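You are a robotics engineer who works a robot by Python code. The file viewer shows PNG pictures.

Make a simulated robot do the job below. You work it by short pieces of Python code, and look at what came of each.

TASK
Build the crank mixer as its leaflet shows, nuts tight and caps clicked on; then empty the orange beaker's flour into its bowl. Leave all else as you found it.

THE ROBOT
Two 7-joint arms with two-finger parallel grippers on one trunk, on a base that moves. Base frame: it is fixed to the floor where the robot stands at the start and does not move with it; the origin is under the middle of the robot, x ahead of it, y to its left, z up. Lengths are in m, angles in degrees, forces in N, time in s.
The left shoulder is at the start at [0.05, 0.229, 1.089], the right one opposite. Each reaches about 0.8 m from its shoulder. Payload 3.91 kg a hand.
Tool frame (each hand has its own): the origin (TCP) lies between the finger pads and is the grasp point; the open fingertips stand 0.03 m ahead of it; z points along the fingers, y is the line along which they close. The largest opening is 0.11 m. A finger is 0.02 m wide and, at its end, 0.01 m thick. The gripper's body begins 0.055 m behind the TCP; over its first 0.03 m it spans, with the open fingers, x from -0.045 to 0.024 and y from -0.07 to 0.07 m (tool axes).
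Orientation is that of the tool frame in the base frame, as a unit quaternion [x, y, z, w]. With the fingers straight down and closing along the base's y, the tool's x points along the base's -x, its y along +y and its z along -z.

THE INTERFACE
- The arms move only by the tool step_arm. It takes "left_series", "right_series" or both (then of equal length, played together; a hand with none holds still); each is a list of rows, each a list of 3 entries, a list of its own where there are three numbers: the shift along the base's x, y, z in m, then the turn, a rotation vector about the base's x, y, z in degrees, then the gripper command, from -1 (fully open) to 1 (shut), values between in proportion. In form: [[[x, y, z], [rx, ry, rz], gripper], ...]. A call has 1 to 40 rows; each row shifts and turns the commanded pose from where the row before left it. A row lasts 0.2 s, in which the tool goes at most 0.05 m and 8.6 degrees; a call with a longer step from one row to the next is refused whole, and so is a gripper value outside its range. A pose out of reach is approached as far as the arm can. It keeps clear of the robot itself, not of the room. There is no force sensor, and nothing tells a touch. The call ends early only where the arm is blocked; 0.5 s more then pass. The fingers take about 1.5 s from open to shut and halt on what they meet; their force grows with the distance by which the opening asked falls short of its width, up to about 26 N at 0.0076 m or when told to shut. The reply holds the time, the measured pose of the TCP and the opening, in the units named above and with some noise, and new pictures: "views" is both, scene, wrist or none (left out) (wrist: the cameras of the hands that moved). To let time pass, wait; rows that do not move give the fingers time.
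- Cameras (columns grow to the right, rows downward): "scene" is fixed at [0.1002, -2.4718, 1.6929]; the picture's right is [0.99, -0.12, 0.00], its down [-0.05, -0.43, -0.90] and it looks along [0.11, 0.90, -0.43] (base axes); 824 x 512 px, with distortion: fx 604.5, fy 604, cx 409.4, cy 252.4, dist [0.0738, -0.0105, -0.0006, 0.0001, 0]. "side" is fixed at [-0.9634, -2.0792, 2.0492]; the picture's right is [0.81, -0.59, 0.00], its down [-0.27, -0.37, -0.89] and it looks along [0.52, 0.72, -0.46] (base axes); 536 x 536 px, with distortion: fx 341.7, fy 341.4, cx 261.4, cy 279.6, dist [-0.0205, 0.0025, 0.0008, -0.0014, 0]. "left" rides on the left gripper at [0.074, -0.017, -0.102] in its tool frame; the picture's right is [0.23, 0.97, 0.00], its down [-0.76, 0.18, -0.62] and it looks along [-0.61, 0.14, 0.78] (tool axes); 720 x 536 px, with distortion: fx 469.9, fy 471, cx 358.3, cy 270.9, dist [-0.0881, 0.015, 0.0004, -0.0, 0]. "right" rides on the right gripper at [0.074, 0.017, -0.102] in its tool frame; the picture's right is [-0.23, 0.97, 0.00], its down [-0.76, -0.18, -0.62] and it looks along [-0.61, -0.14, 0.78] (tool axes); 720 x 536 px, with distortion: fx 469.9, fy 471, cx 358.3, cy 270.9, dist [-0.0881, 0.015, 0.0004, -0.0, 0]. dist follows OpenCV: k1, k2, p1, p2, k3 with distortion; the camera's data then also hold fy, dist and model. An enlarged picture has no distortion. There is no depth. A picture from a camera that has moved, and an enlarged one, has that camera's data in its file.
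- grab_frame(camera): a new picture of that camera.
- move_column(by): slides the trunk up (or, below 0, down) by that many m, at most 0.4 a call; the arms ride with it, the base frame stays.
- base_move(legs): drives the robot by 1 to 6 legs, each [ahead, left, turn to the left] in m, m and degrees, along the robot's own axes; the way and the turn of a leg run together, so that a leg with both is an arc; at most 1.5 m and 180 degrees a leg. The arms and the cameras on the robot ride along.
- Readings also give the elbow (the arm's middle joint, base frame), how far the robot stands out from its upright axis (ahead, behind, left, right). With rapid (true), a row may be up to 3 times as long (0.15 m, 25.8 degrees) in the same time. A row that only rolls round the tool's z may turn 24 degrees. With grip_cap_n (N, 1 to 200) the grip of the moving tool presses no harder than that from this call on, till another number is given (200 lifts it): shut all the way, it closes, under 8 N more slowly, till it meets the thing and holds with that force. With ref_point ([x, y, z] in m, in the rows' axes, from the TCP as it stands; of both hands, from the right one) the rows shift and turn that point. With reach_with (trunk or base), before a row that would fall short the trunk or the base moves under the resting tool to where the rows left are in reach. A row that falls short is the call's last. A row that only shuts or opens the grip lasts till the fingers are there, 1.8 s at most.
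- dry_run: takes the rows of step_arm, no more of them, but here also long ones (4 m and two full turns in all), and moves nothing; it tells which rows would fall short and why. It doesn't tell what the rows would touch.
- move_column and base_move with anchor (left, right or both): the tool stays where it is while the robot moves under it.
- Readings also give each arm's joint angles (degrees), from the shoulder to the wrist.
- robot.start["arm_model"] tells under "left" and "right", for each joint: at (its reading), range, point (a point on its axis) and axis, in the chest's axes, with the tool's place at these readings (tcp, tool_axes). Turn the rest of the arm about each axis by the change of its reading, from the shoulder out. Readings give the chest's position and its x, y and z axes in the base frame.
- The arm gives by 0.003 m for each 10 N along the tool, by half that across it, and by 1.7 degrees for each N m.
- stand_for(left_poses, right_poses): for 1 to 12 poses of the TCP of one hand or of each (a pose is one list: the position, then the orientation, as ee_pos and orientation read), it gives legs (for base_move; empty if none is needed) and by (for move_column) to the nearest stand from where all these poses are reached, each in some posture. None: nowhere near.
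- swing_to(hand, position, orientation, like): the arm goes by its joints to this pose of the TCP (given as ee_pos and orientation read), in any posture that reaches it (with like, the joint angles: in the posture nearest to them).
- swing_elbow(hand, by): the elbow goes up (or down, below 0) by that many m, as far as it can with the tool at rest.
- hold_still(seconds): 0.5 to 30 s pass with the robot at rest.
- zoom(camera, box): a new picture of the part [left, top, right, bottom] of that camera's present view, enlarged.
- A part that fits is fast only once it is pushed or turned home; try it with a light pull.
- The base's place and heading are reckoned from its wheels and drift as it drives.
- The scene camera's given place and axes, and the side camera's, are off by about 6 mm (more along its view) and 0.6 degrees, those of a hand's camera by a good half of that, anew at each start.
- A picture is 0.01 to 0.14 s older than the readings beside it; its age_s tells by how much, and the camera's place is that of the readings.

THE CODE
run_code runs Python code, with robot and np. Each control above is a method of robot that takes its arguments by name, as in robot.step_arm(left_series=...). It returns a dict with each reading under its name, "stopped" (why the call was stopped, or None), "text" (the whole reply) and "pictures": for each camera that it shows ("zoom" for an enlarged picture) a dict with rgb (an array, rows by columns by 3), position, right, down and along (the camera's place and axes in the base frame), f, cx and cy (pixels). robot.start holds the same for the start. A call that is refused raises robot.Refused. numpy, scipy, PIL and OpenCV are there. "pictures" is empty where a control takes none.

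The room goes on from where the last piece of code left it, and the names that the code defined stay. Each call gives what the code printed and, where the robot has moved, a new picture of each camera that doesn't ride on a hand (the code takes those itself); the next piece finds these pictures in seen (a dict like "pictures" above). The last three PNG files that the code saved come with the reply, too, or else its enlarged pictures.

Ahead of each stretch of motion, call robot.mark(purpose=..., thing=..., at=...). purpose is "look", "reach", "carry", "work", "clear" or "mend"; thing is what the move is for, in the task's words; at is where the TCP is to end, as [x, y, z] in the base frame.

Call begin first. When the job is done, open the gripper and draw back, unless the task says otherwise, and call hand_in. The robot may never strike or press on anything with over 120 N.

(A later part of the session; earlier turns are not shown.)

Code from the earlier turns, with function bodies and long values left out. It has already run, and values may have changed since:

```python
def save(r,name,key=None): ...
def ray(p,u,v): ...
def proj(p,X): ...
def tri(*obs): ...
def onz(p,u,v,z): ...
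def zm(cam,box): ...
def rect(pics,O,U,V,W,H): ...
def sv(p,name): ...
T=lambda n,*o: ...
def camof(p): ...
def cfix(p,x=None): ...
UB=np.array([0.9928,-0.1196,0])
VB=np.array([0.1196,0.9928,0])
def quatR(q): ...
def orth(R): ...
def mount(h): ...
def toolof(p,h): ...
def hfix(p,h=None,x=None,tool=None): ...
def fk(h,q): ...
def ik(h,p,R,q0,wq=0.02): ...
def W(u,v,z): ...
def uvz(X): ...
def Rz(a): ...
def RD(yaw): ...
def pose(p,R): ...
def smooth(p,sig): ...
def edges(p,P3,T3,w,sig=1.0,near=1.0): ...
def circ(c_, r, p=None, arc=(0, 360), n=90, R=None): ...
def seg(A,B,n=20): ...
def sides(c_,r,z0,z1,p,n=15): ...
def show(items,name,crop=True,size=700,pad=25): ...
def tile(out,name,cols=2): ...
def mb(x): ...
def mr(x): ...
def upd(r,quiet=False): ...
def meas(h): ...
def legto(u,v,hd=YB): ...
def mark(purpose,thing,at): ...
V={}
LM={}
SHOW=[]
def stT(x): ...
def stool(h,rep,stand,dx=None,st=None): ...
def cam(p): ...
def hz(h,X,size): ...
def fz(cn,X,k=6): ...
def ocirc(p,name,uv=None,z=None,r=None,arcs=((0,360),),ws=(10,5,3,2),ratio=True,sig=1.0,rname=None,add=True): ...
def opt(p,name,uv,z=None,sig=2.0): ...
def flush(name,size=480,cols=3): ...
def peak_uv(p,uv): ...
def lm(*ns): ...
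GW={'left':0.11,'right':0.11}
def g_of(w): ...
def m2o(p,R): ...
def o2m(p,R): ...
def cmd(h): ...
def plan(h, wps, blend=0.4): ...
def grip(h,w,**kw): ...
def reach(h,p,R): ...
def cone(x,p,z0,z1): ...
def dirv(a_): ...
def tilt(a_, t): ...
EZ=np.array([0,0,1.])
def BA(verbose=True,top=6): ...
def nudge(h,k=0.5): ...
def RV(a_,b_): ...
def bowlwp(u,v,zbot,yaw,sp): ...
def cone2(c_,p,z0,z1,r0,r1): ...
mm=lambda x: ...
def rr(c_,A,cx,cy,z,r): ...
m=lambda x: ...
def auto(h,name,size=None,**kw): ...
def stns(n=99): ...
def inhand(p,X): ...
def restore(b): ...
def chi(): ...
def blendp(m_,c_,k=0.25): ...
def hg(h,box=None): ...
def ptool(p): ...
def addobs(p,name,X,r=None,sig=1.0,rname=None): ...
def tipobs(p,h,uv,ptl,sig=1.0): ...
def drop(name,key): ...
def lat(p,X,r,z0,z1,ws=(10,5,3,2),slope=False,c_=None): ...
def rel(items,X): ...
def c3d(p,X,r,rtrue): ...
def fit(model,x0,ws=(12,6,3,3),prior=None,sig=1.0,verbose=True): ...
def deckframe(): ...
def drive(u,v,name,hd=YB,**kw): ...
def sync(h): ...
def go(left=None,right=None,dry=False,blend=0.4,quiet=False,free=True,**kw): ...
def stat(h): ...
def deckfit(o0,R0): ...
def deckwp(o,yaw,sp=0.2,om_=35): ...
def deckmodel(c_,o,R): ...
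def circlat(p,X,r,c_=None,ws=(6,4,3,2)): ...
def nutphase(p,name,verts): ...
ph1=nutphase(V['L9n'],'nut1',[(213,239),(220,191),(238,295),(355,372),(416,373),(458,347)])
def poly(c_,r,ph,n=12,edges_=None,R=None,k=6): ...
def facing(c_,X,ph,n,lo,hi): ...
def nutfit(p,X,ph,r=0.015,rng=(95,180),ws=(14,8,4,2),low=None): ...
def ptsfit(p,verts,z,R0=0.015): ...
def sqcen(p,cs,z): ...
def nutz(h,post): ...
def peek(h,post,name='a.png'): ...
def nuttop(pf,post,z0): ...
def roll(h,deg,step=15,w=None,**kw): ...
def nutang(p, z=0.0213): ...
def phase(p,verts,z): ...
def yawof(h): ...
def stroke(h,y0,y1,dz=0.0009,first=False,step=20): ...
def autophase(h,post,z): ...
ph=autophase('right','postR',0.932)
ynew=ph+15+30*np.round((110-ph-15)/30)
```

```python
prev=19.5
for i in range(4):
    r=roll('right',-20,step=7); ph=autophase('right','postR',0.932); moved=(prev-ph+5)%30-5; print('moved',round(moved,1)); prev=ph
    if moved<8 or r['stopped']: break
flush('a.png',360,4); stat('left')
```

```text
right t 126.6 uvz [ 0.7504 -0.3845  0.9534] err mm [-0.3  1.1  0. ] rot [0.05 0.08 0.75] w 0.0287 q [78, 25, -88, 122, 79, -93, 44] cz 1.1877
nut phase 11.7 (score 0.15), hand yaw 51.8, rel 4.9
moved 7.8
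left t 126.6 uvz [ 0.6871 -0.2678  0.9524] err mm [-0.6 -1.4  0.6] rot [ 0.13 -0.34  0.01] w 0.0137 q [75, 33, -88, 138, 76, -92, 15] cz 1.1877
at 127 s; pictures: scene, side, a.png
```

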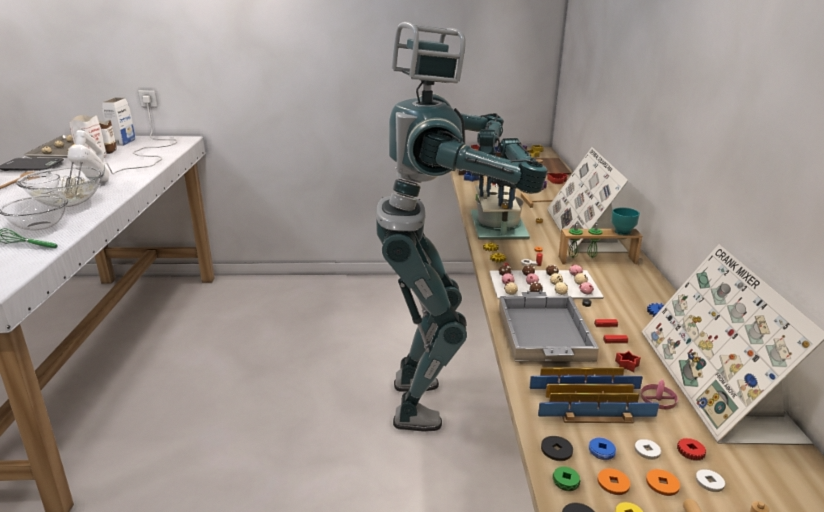

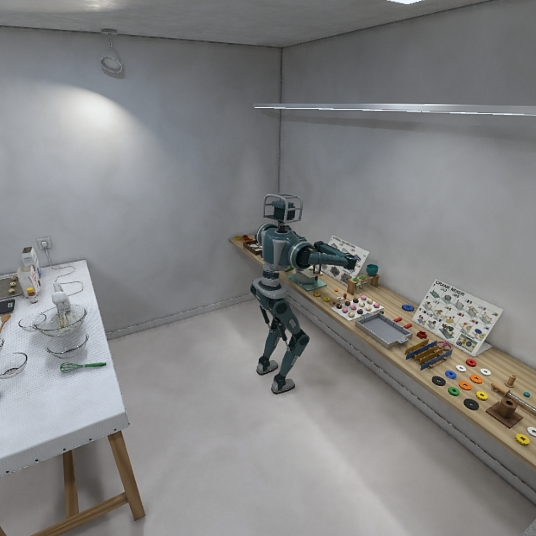

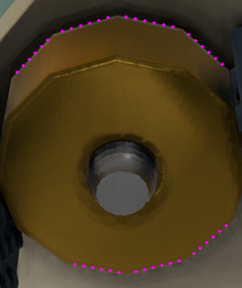

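```python
r=roll('right',-40,step=8); ph=autophase('right','postR',0.932); print('moved',(prev-ph+5)%30-5); prev=ph; flush('a.png'); stat('left')
```

```text
right t 128.1 uvz [ 0.7491 -0.3848  0.9529] err mm [-1.6  0.8 -0.4] rot [-0.18  0.3   0.53] w 0.0283 q [75, 25, -85, 122, 78, -96, 84] cz 1.1878
nut phase 11.7 (score 0.08), hand yaw 11.8, rel 14.9
moved -0.03271534550775357
left t 128.1 uvz [ 0.6871 -0.2678  0.9525] err mm [-0.6 -1.4  0.7] rot [ 0.13 -0.34  0.02] w 0.0137 q [75, 33, -88, 138, 76, -92, 15] cz 1.1878
at 128 s; pictures: scene, side, a.png
```

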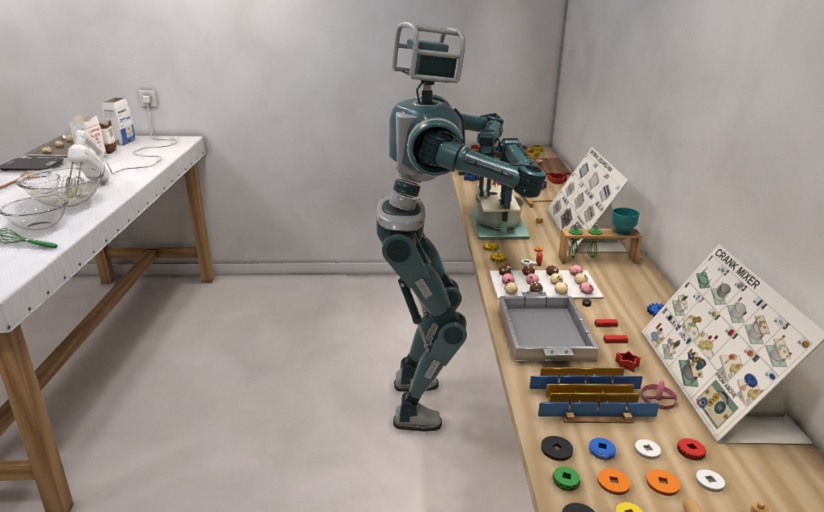

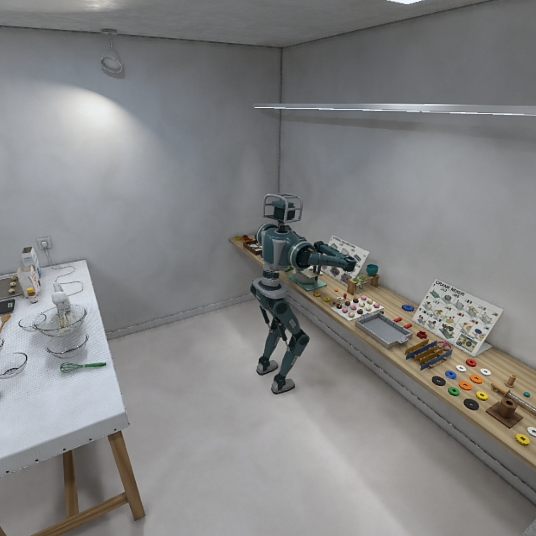

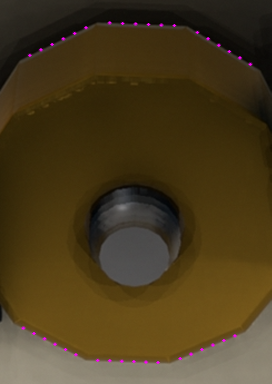

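```python
pc,Rc=cmd('left')
mark('clear','deck',pc+0.05*EZ)
grip('left',0.03)
yn1=ph1+23+60; pn=LM['nut1']+0.0212*EZ
reach('left',pn,RD(yn1)); reach('left',np.r_[LM['postL'][:2],0.96],RD(95)); reach('left',np.r_[LM['postL'][:2],0.96],RD(-235))
wl=[(pc+0.04*EZ,None,0.032,0.12),(W(0.78,-0.20,1.02),RD(-45),0.04),(pn+0.16*EZ+0.01*VB,RD(yn1-15),0.042),(pn+0.035*EZ,RD(yn1),0.042,0.15)]
go(left=wl,dry=True)
```

```text
left t 128.6 uvz [ 0.686  -0.2675  0.9521] err mm [-1.7 -1.2  0.3] rot [ 0.   -0.31  0.01] w 0.0296 q [75, 33, -88, 138, 76, -91, 15] cz 1.1878
left [ 57.  25. -72.  85.  60. -90. 135.] err 0.0 wrist dist 0.477
left [ 131.   35. -146.  139.   86.  -50. -171.] err 22.9 wrist dist 0.250
left [  82.   58.  -90.  135.   82.  -88. -158.] err 0.0 wrist dist 0.271
28 rows: every row is in reach
at 129 s; pictures: scene, side
```

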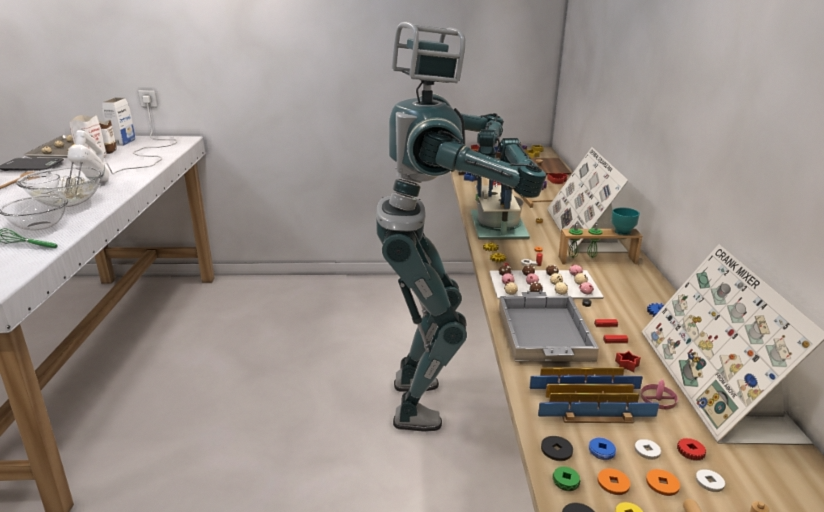

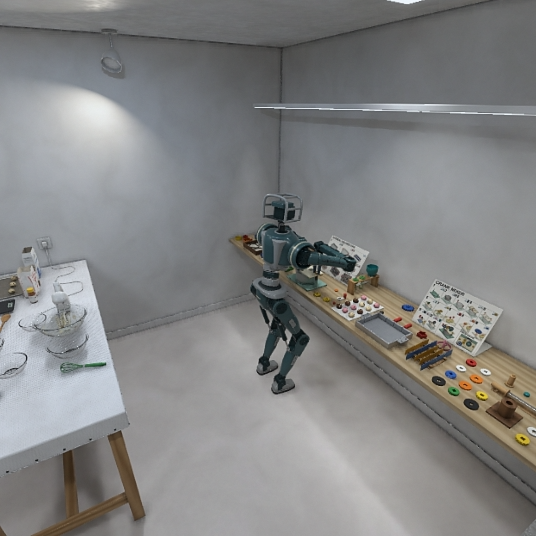

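```python
mark('reach','nut',pn)
go(left=[w+((0.22,) if len(w)==3 else ())+(42,) for w in wl])
V['L14']=hg('left'); V['L14n']=hz('left',LM['nut1'],0.04); pf=fz('scene',LM['nut1']+0.06*EZ-0.05*UB); tile([V['L14'],V['L14n'],pf],'a.png'); print(proj(cam(V['L14n']),LM['nut1']))
```

```text
left t 134.4 uvz [ 0.9131 -0.2364  0.8688] err mm [ 0.2  0.  -0.7] rot [-0.06  0.16  0.09] w 0.0421 q [68, 27, -84, 87, 71, -85, 140] cz 1.195
[362.1562 275.0833]
at 134 s; pictures: scene, side, a.png
```

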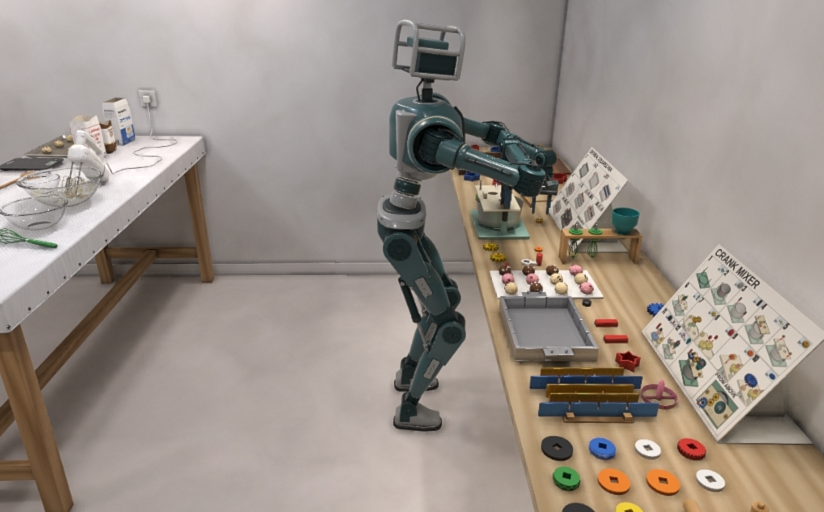

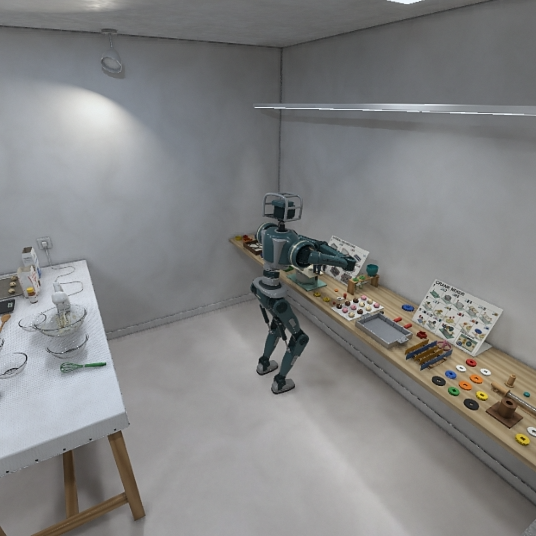

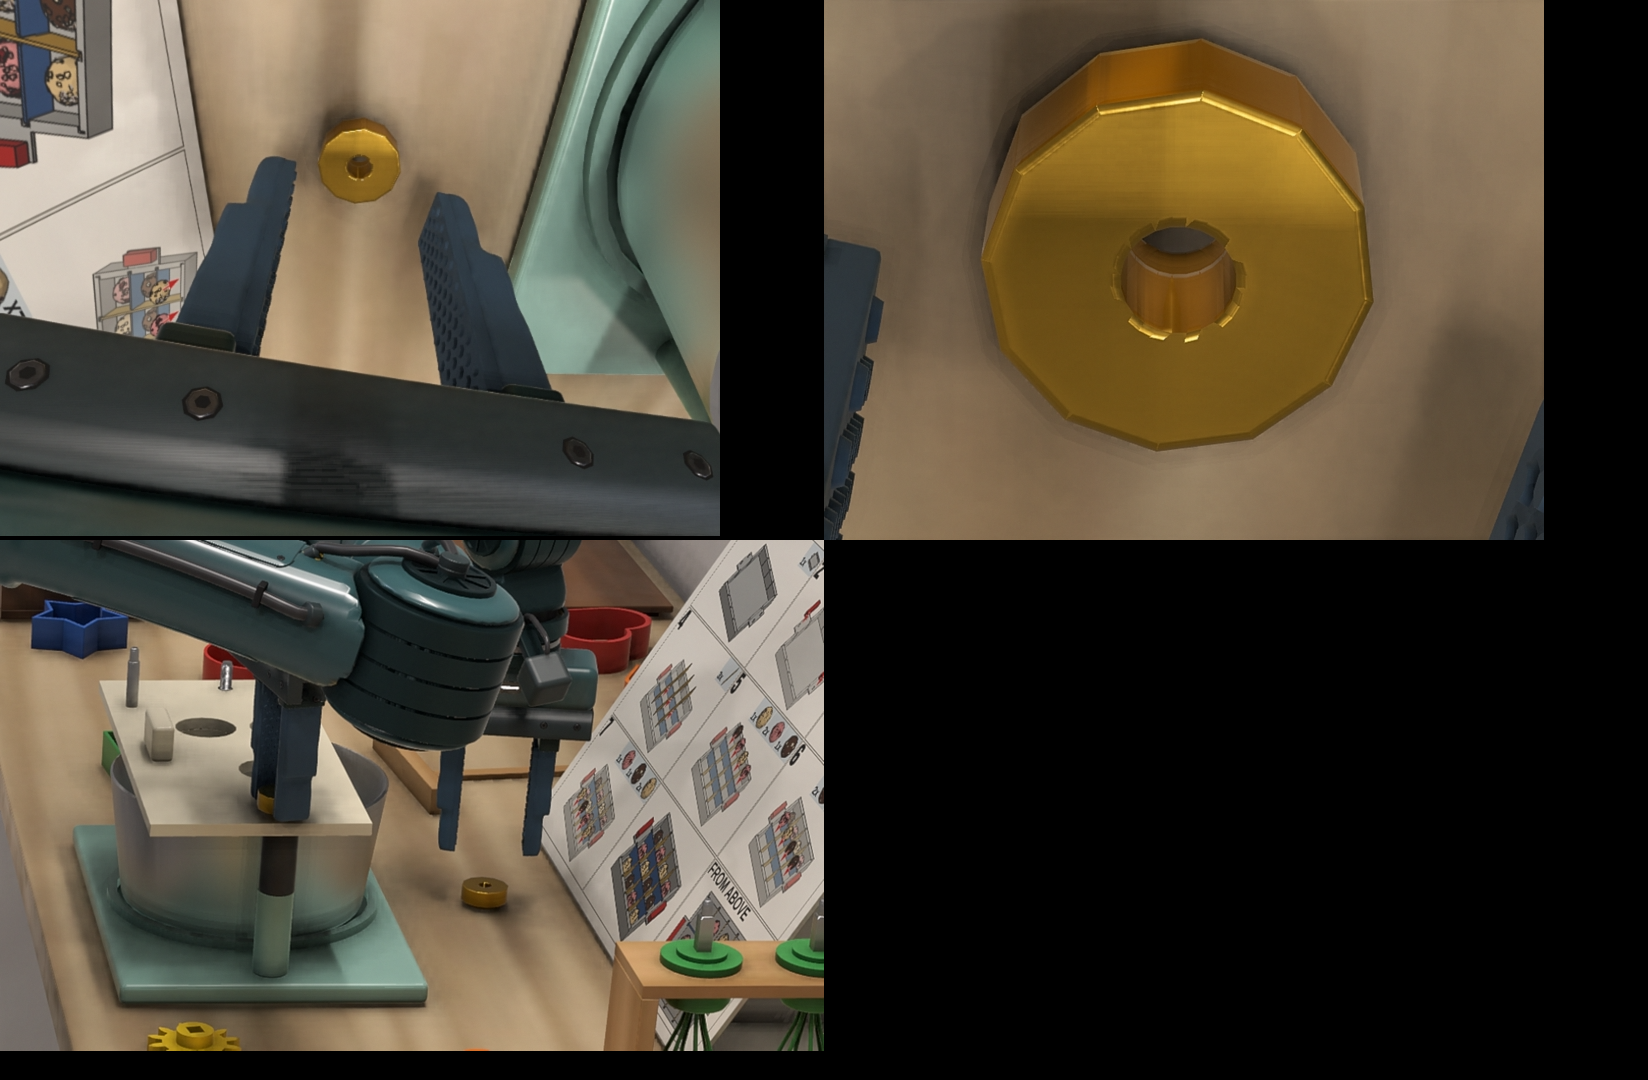

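```python
opt(V['L14n'],'nut1',(355,280)); BA(1)
X,r_=ptsfit(V['L14n'],[(158,261),(174,349),(244,422),(333,451),(428,438),(508,385),(549,301),(378,92),(272,106),(479,131)],LM['nut1'][2]-0.0004); e=inhand(V['L14n'],X); print(e,r_)
pc,Rc=cmd('left'); pt,Rt=ptool(V['L14n'])
go(left=[(pc+Rt@(e-[0,0,0.0213]),None,0.038,0.07)])
grip('left',0.0)
hov=np.r_[LM['postL'][:2],0.972+0.0213]; pc,Rc=cmd('left')
mark('carry','nut',hov-0.035*EZ)
wl=[(pc+0.06*EZ,None,None,0.12),(pc+0.15*EZ+W(-0.01,0.01,0),None,None),(hov+0.015*EZ+0.02*UB,RD(86),None),(hov,None,None,0.08)]
go(left=wl)
V['L15']=hg('left'); V['L15n']=hz('left',LM['postL']+0.012*EZ,0.06); pf=fz('scene',LM['postL']); tile([V['L15'],V['L15n'],pf],'a.png')
```

```text
worst [(1.2, ('stn', ('right', 2))), (0.9, (('side', 0), 'postR')), (0.9, (('right', 2), 'sp2')), (0.8, ('stn', ('right', 34))), (0.7, (('right', 3), 'tip')), (0.7, (('side', 0), 'c4'))]
[-0.0008 -0.0004  0.0562] 0.01491458961299059
left t 135.7 uvz [ 0.9127 -0.2334  0.8352] err mm [-0.7  2.4  0.7] rot [-0.08  0.25 -0.01] w 0.0389 q [65, 26, -86, 84, 69, -81, 138] cz 1.195
left t 136.3 uvz [ 0.9132 -0.2362  0.8345] err mm [-0.  -0.8 -0.1] rot [-0.06  0.07  0.02] w 0.0288 q [65, 26, -86, 84, 69, -81, 138] cz 1.195
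left t 139.0 uvz [ 0.748  -0.1489  0.993 ] err mm [-0.2 -0.2 -0.3] rot [-0.15  0.05 -0.01] w 0.0287 q [72, 57, -75, 135, 84, -97, 162] cz 1.1979
at 139 s; pictures: scene, side, a.png
```

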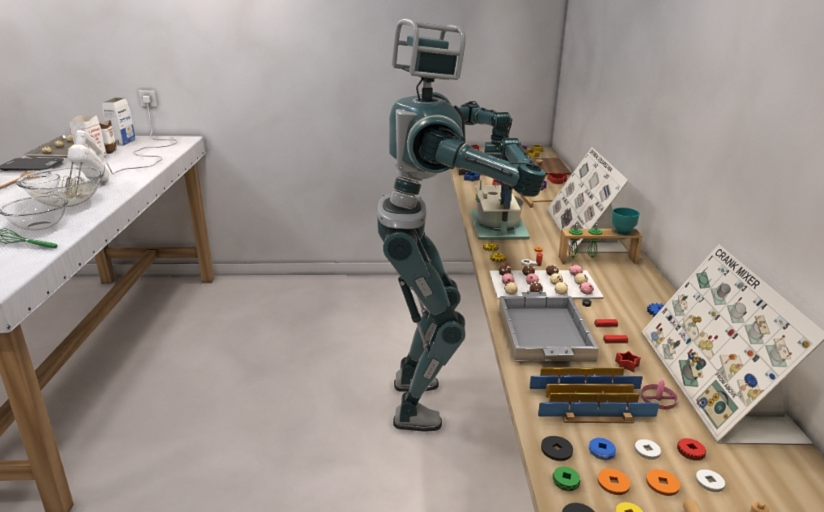

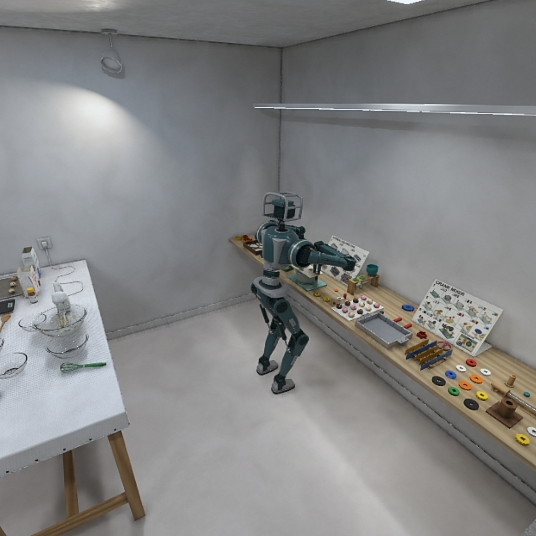

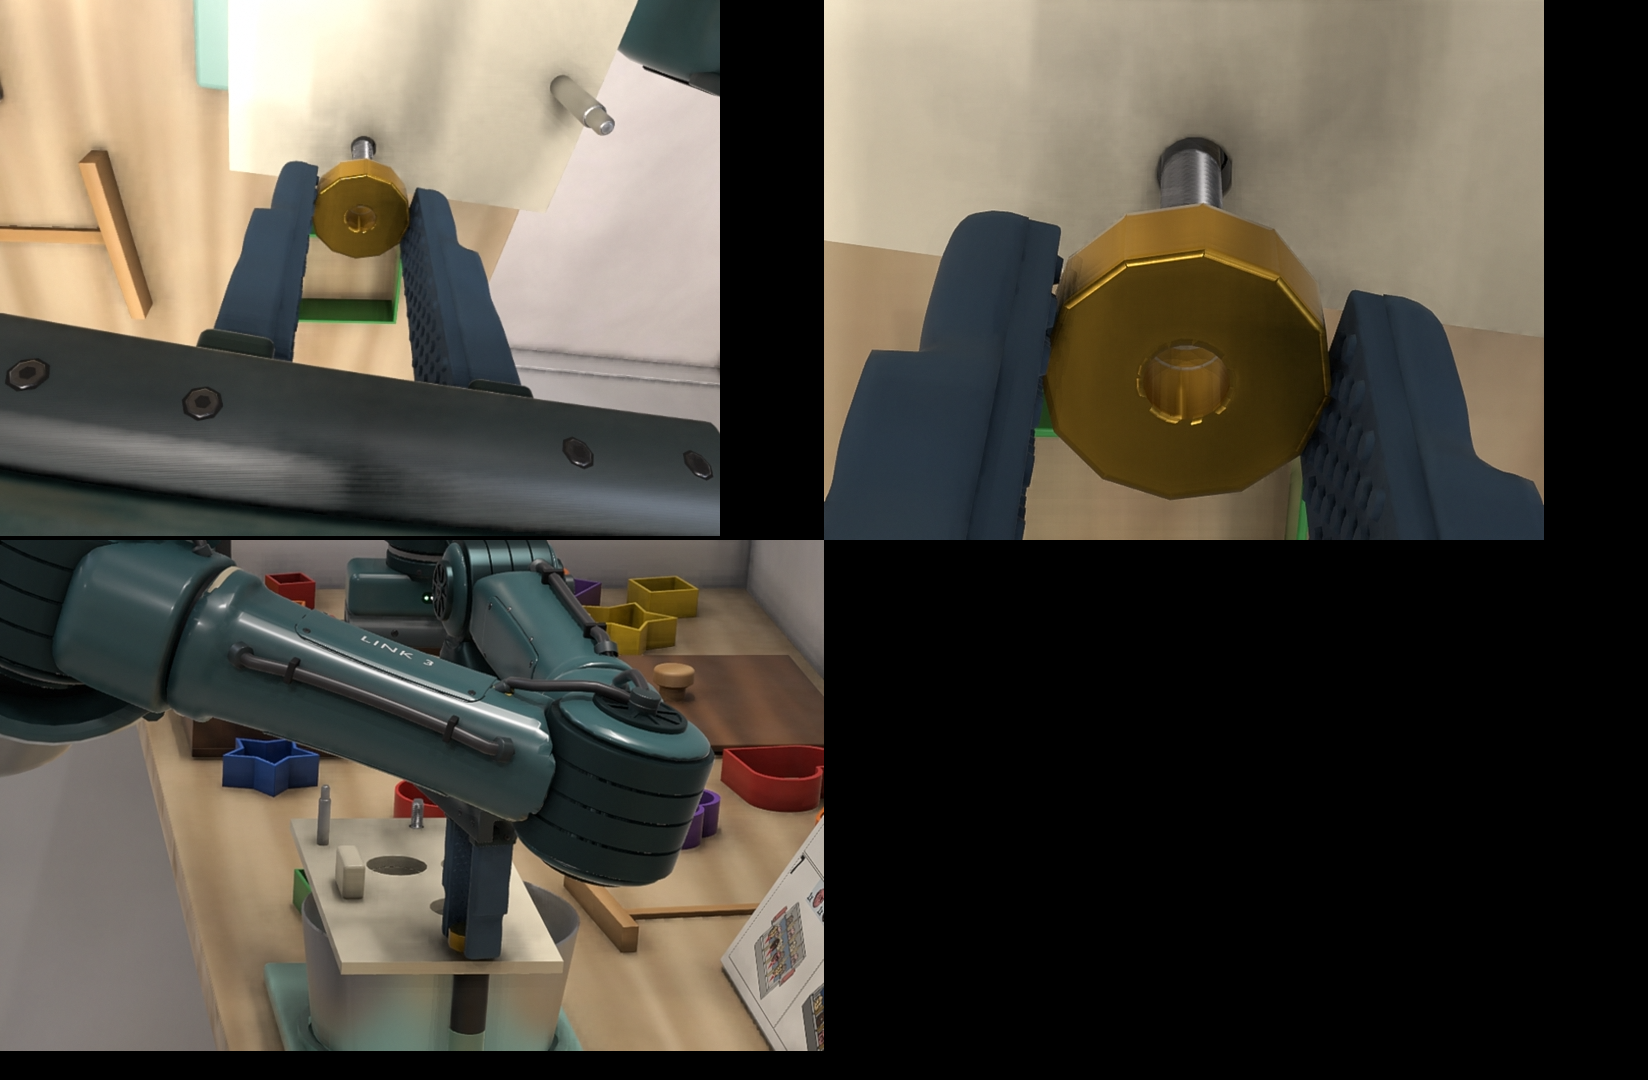

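```python
p=V['L15n']; c_=cam(p); pt,Rt=ptool(p)
m=lambda x:[(c_,circ(np.r_[x[:2],0.9192],0.0048,c_,(-95,95),40))]
x=fit(m,onz(c_,371,172,0.9192)[:2],ws=(6,3,2)); SHOW.extend(m(x)); print('hole-post',uvz(np.r_[x,0]-LM['postL'])[:2]*1e3)
s_,n,r_,_=lat(p,LM['postL'],.0039,.921,.926); print('rod lat',s_*1e3,uvz(n),r_)
X,r_=ptsfit(p,[(223,388),(281,478),(347,499),(418,491),(478,457),(506,398),(379,251),(301,259),(454,277),(243,299)],pt[2]-0.0213); print('nut',r_,inhand(p,X),uvz(X-LM['postL'])*1e3,(X-LM['postL'])@n*1e3)
V['L15p']=hg('left',[520,55,660,160]); flush('a.png'); sv(V['L15p'],'b.png')
```

```text
fit med px 0.46 inl 0.85 n 39
hole-post [-1.2217  0.525 ]
rod lat 0.46628626435636267 [-0.9855 -0.1693  0.    ] 0.004150083574601046
nut 0.014816500768758253 [0.0001 0.0001 0.0213] [-0.1825 -0.2067 34.7553] 0.21490909705470668
at 139 s; pictures: a.png, b.png
```

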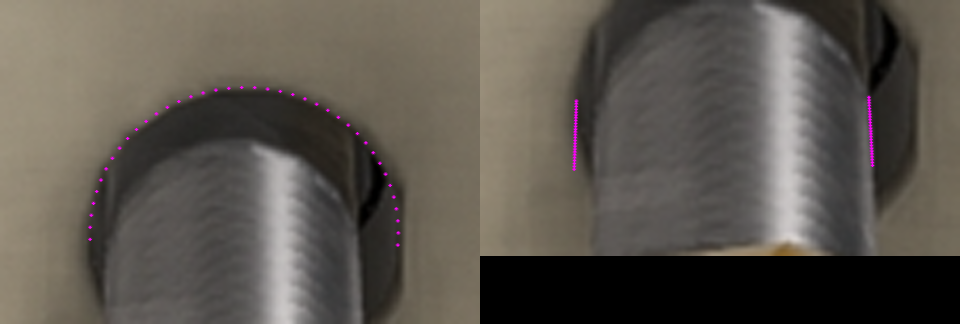

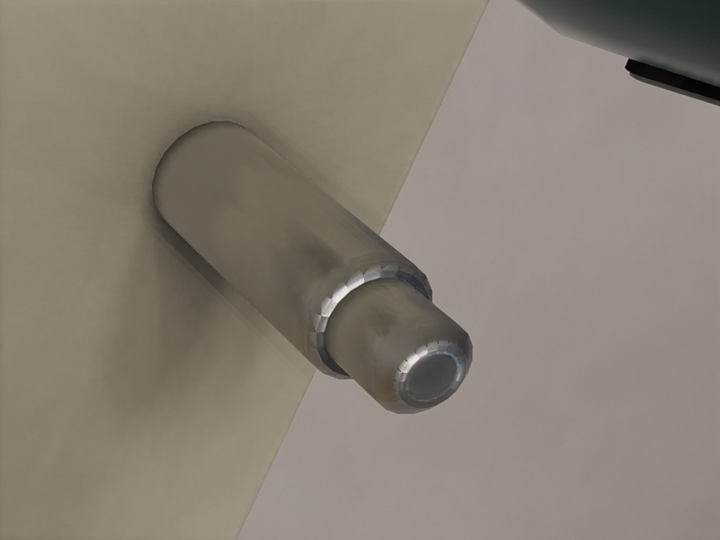

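```python
opt(V['L15p'],'pin',(432,376),0.9594)
pc,Rc=cmd('left'); p1=pc+W(-0.00055,0.0003,0)
go(left=[(p1-0.016*EZ,None,None,0.05),(np.r_[p1[:2],0.9572],None,None,0.02)],blend=0.3,free=False)
ph_,pf=peek('left','postL')
```

```text
left t 141.0 uvz [ 0.7472 -0.1476  0.9605] err mm [-0.4  0.7  3.3] rot [-0.06  0.03  0.12] w 0.0287 q [70, 57, -79, 134, 78, -93, 161] cz 1.1969
at 141 s; pictures: scene, side, a.png
```

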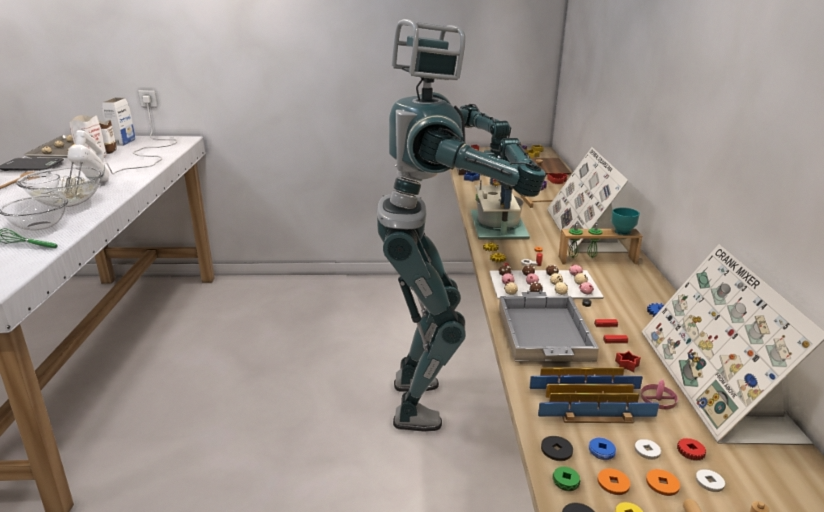

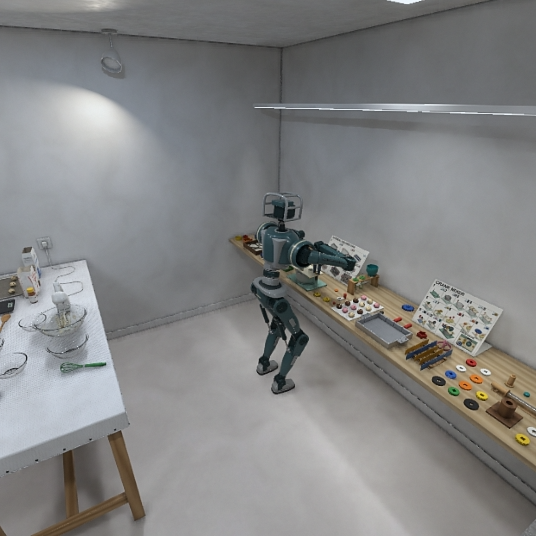

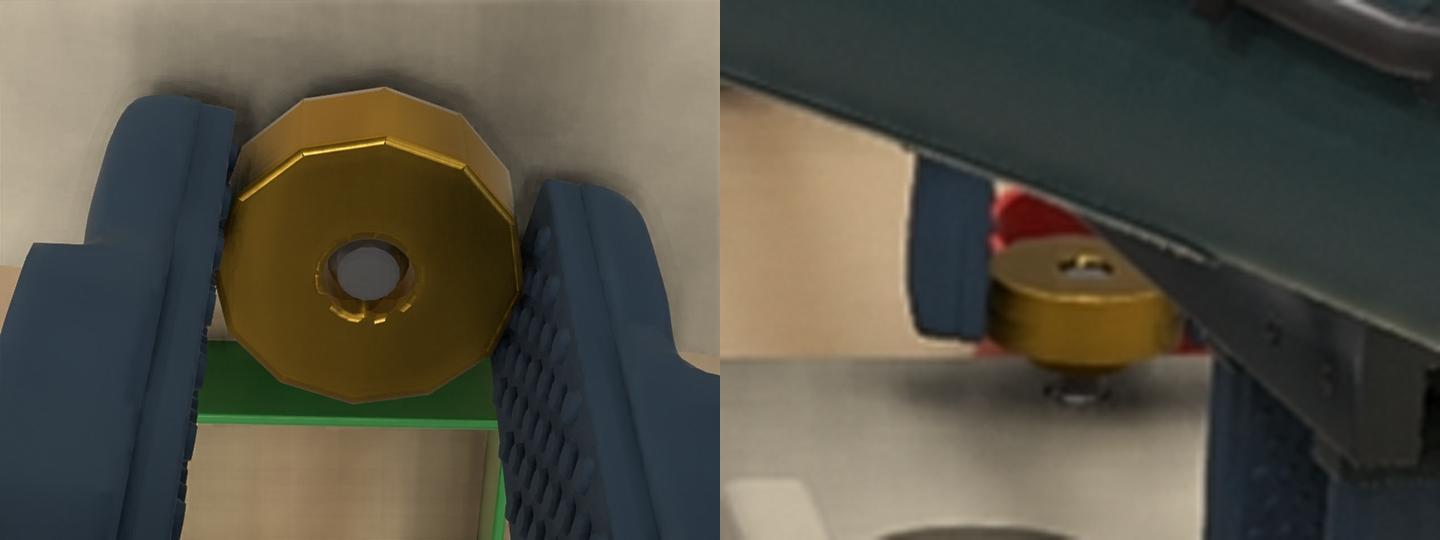

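```python
mark('work','nut',cmd('left')[0]-0.004*EZ)
ims=[]
r=roll('left',-328,step=20); ims.append(hz('left',LM['postL'],0.05))
for i in range(3):
    if r['stopped']: break
    r=stroke('left',88,-242,dz=(0.0002,0.0011,0.0011)[i],step=21); ims.append(hz('left',LM['postL'],0.05))
tile(ims,'a.png'); stat('right')
```

```text
left t 145.0 uvz [ 0.7474 -0.1464  0.9588] err mm [-0.3  1.9  1.6] rot [-0.12 -0.21  0.29] w 0.0288 q [82, 58, -92, 134, 80, -86, -165] cz 1.1971
left t 149.4 uvz [ 0.7489 -0.1489  0.9574] err mm [ 1.3 -0.5  0.4] rot [0.15 0.16 0.43] w 0.0366 q [68, 56, -78, 134, 77, -94, 164] cz 1.1985
left t 149.9 uvz [ 0.7494 -0.1471  0.9577] err mm [1.8 1.2 0.7] rot [ 0.21  0.23 -0.12] w 0.0287 q [68, 57, -78, 134, 77, -94, 163] cz 1.1985
left t 153.7 uvz [ 0.7488 -0.1476  0.9565] err mm [ 1.1  0.8 -0.5] rot [ 0.21 -0.2   0.27] w 0.0286 q [83, 57, -94, 134, 80, -86, -165] cz 1.1945
left t 157.8 uvz [ 0.7485 -0.1479  0.9551] err mm [ 0.8  0.5 -0.8] rot [-0.2   0.05  0.4 ] w 0.0367 q [68, 57, -78, 134, 77, -93, 163] cz 1.1968
left t 158.3 uvz [ 0.7476 -0.1491  0.9563] err mm [-0.1 -0.7  0.4] rot [-0.18 -0.05  0.48] w 0.0273 q [68, 57, -78, 134, 77, -93, 164] cz 1.1968
left t 162.1 uvz [ 0.7473 -0.1478  0.9558] err mm [-0.3  0.5 -0.1] rot [-0.28 -0.11 -0.07] w 0.0272 q [83, 58, -94, 134, 80, -85, -165] cz 1.1961
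left t 166.3 uvz [ 0.7486 -0.1476  0.9558] err mm [0.9 0.7 1. ] rot [0.03 0.2  0.44] w 0.037 q [68, 57, -78, 134, 77, -93, 164] cz 1.1985
left t 166.8 uvz [ 0.7484 -0.1484  0.9556] err mm [ 0.8 -0.   0.8] rot [-0.02 -0.14  0.21] w 0.029 q [68, 57, -78, 134, 76, -93, 164] cz 1.1985
left t 170.6 uvz [ 0.7486 -0.1476  0.9531] err mm [ 0.9  0.7 -1.7] rot [-0.04 -0.15  0.44] w 0.0287 q [82, 57, -94, 134, 80, -85, -165] cz 1.1975
right t 170.6 uvz [ 0.7498 -0.3841  0.9534] err mm [-0.7  1.6 -0. ] rot [-0.1   0.37  0.24] w 0.0283 q [74, 25, -86, 122, 77, -95, 84] cz 1.1975
at 171 s; pictures: scene, side, a.png
```

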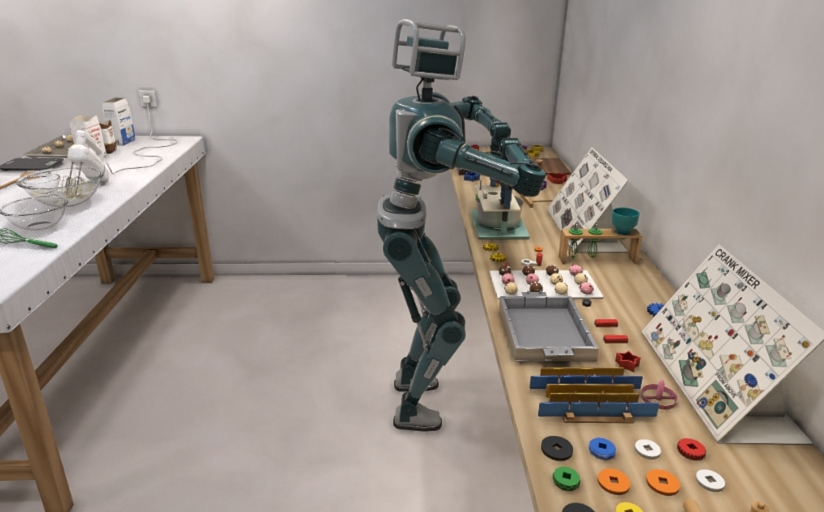

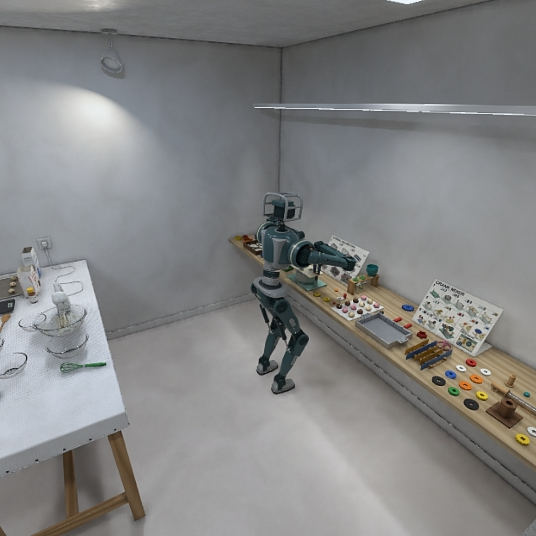

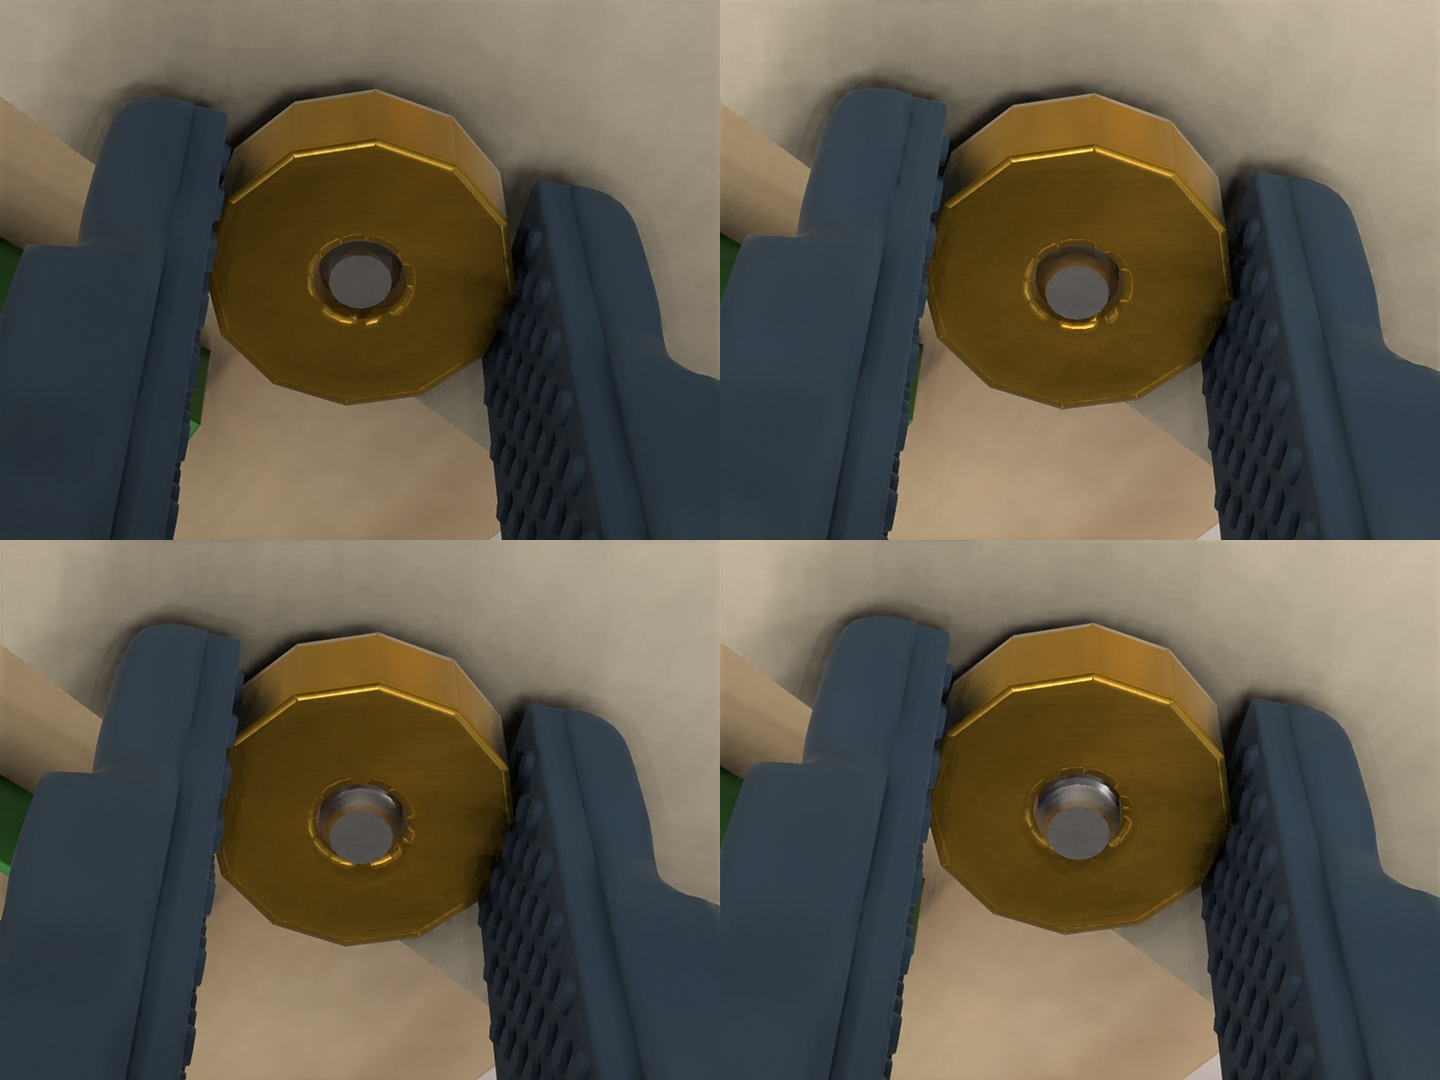

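```python
r=stroke('left',88,-202,dz=0.0008,step=18); prev=autophase('left','postL',0.932)
r=roll('left',-40,step=8); ph=autophase('left','postL',0.932); print('moved',(prev-ph+5)%30-5); prev=ph; flush('a.png'); stat('right')
```

```text
left t 175.1 uvz [ 0.7483 -0.1478  0.9546] err mm [0.7 0.5 0.6] rot [-0.04  0.03  0.73] w 0.0367 q [69, 57, -79, 134, 77, -93, 164] cz 1.1957
left t 175.6 uvz [ 0.7487 -0.148   0.9542] err mm [1.1 0.3 0.2] rot [-0.09  0.05  0.39] w 0.0289 q [69, 57, -79, 134, 77, -93, 163] cz 1.1957
left t 179.6 uvz [ 0.746  -0.1469  0.9534] err mm [-1.6  1.5 -0.6] rot [ 0.08 -0.14  0.94] w 0.0289 q [81, 57, -92, 134, 79, -86, -124] cz 1.1976
nut phase 28.7 (score 0.40), hand yaw 158.0, rel 5.7
left t 181.0 uvz [ 0.7486 -0.1486  0.9541] err mm [ 1.  -0.2  0.1] rot [ 0.17 -0.01  1.2 ] w 0.0283 q [81, 57, -93, 134, 80, -86, -164] cz 1.1976
nut phase 27.5 (score 0.10), hand yaw 118.0, rel 14.5
moved 1.220201726272112
right t 181.0 uvz [ 0.7498 -0.384   0.9533] err mm [-0.8  1.6 -0.1] rot [-0.09  0.38  0.24] w 0.0283 q [74, 25, -86, 122, 77, -95, 84] cz 1.1976
at 181 s; pictures: scene, side, a.png
```

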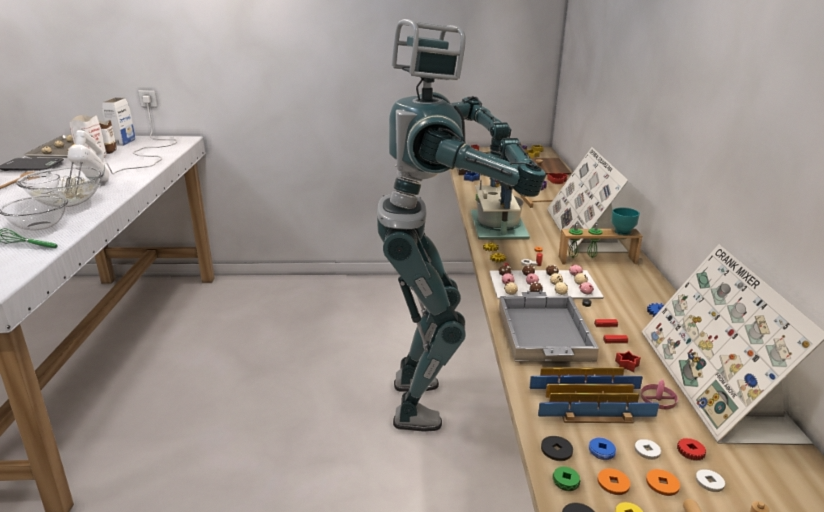

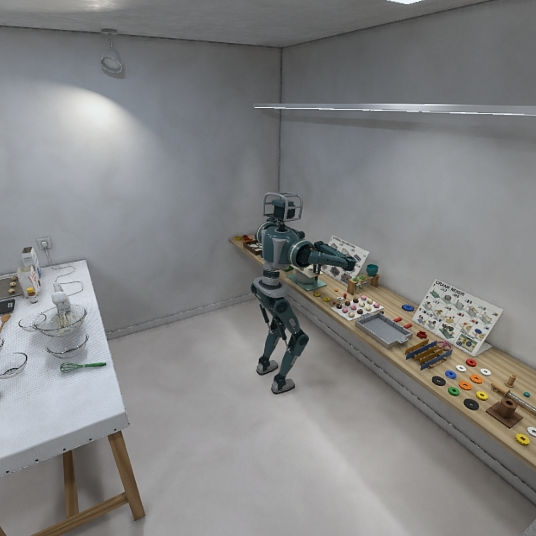

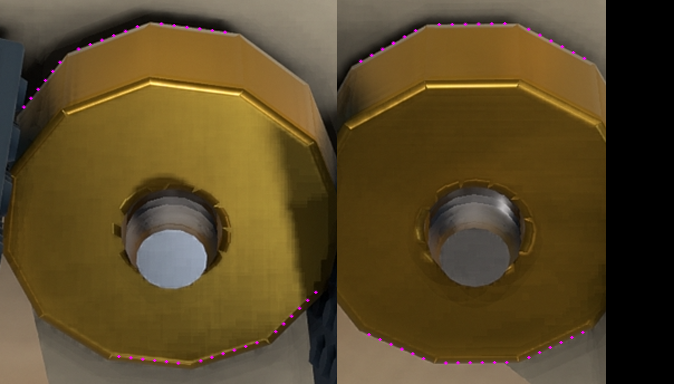

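```python
pl_,_=cmd('left'); pr_,_=cmd('right')
mark('clear','nut',pl_+0.05*EZ)
r=upd(robot.step_arm(left_series=[[[0,0,0],[0,0,0],g_of(0.04)]],right_series=[[[0,0,0],[0,0,0],g_of(0.04)]])); GW['left']=GW['right']=0.04
Rlp=tilt(-112,15)@RD(-112); plp=W(0.80,-0.055,1.06)
reach('left',plp,Rlp)
hw=np.r_[LM['w1'][:2],1.01]
wl=[(pl_+0.045*EZ,None,0.04,0.12),(plp,Rlp,0.10,0.2,42)]
wr=[(pr_+0.05*EZ,None,0.04,0.12),(hw+W(-0.05,0.03,0.02),RD(0),0.03),(hw,RD(0),0.03,0.12)]
mark('reach','whisk',LM['w1'])
go(left=wl,right=wr)
V['L16']=hg('left');V['R16']=hg('right');V['R16w']=hz('right',LM['w1']-0.018*EZ,0.06);V['R16w2']=hz('right',LM['w2']-0.018*EZ,0.06); tile([V['L16'],V['R16'],V['R16w'],V['R16w2']],'a.png')
```

```text
left [ 95.  73. -86. 116. 109. -91. -68.] err 0.0 wrist dist 0.357
left t 186.0 uvz [ 0.7992 -0.0553  1.0592] err mm [-0.8 -0.3 -0.8] rot [0.12 0.08 0.52] w 0.099 q [95, 73, -87, 116, 109, -91, -68] cz 1.1964
right t 186.0 uvz [ 0.9569 -0.5789  1.0079] err mm [-0.4  0.8 -2.1] rot [-0.18 -0.04  0.14] w 0.0308 q [81, 43, -76, 87, 83, -97, 43] cz 1.1964
at 186 s; pictures: scene, side, a.png
```

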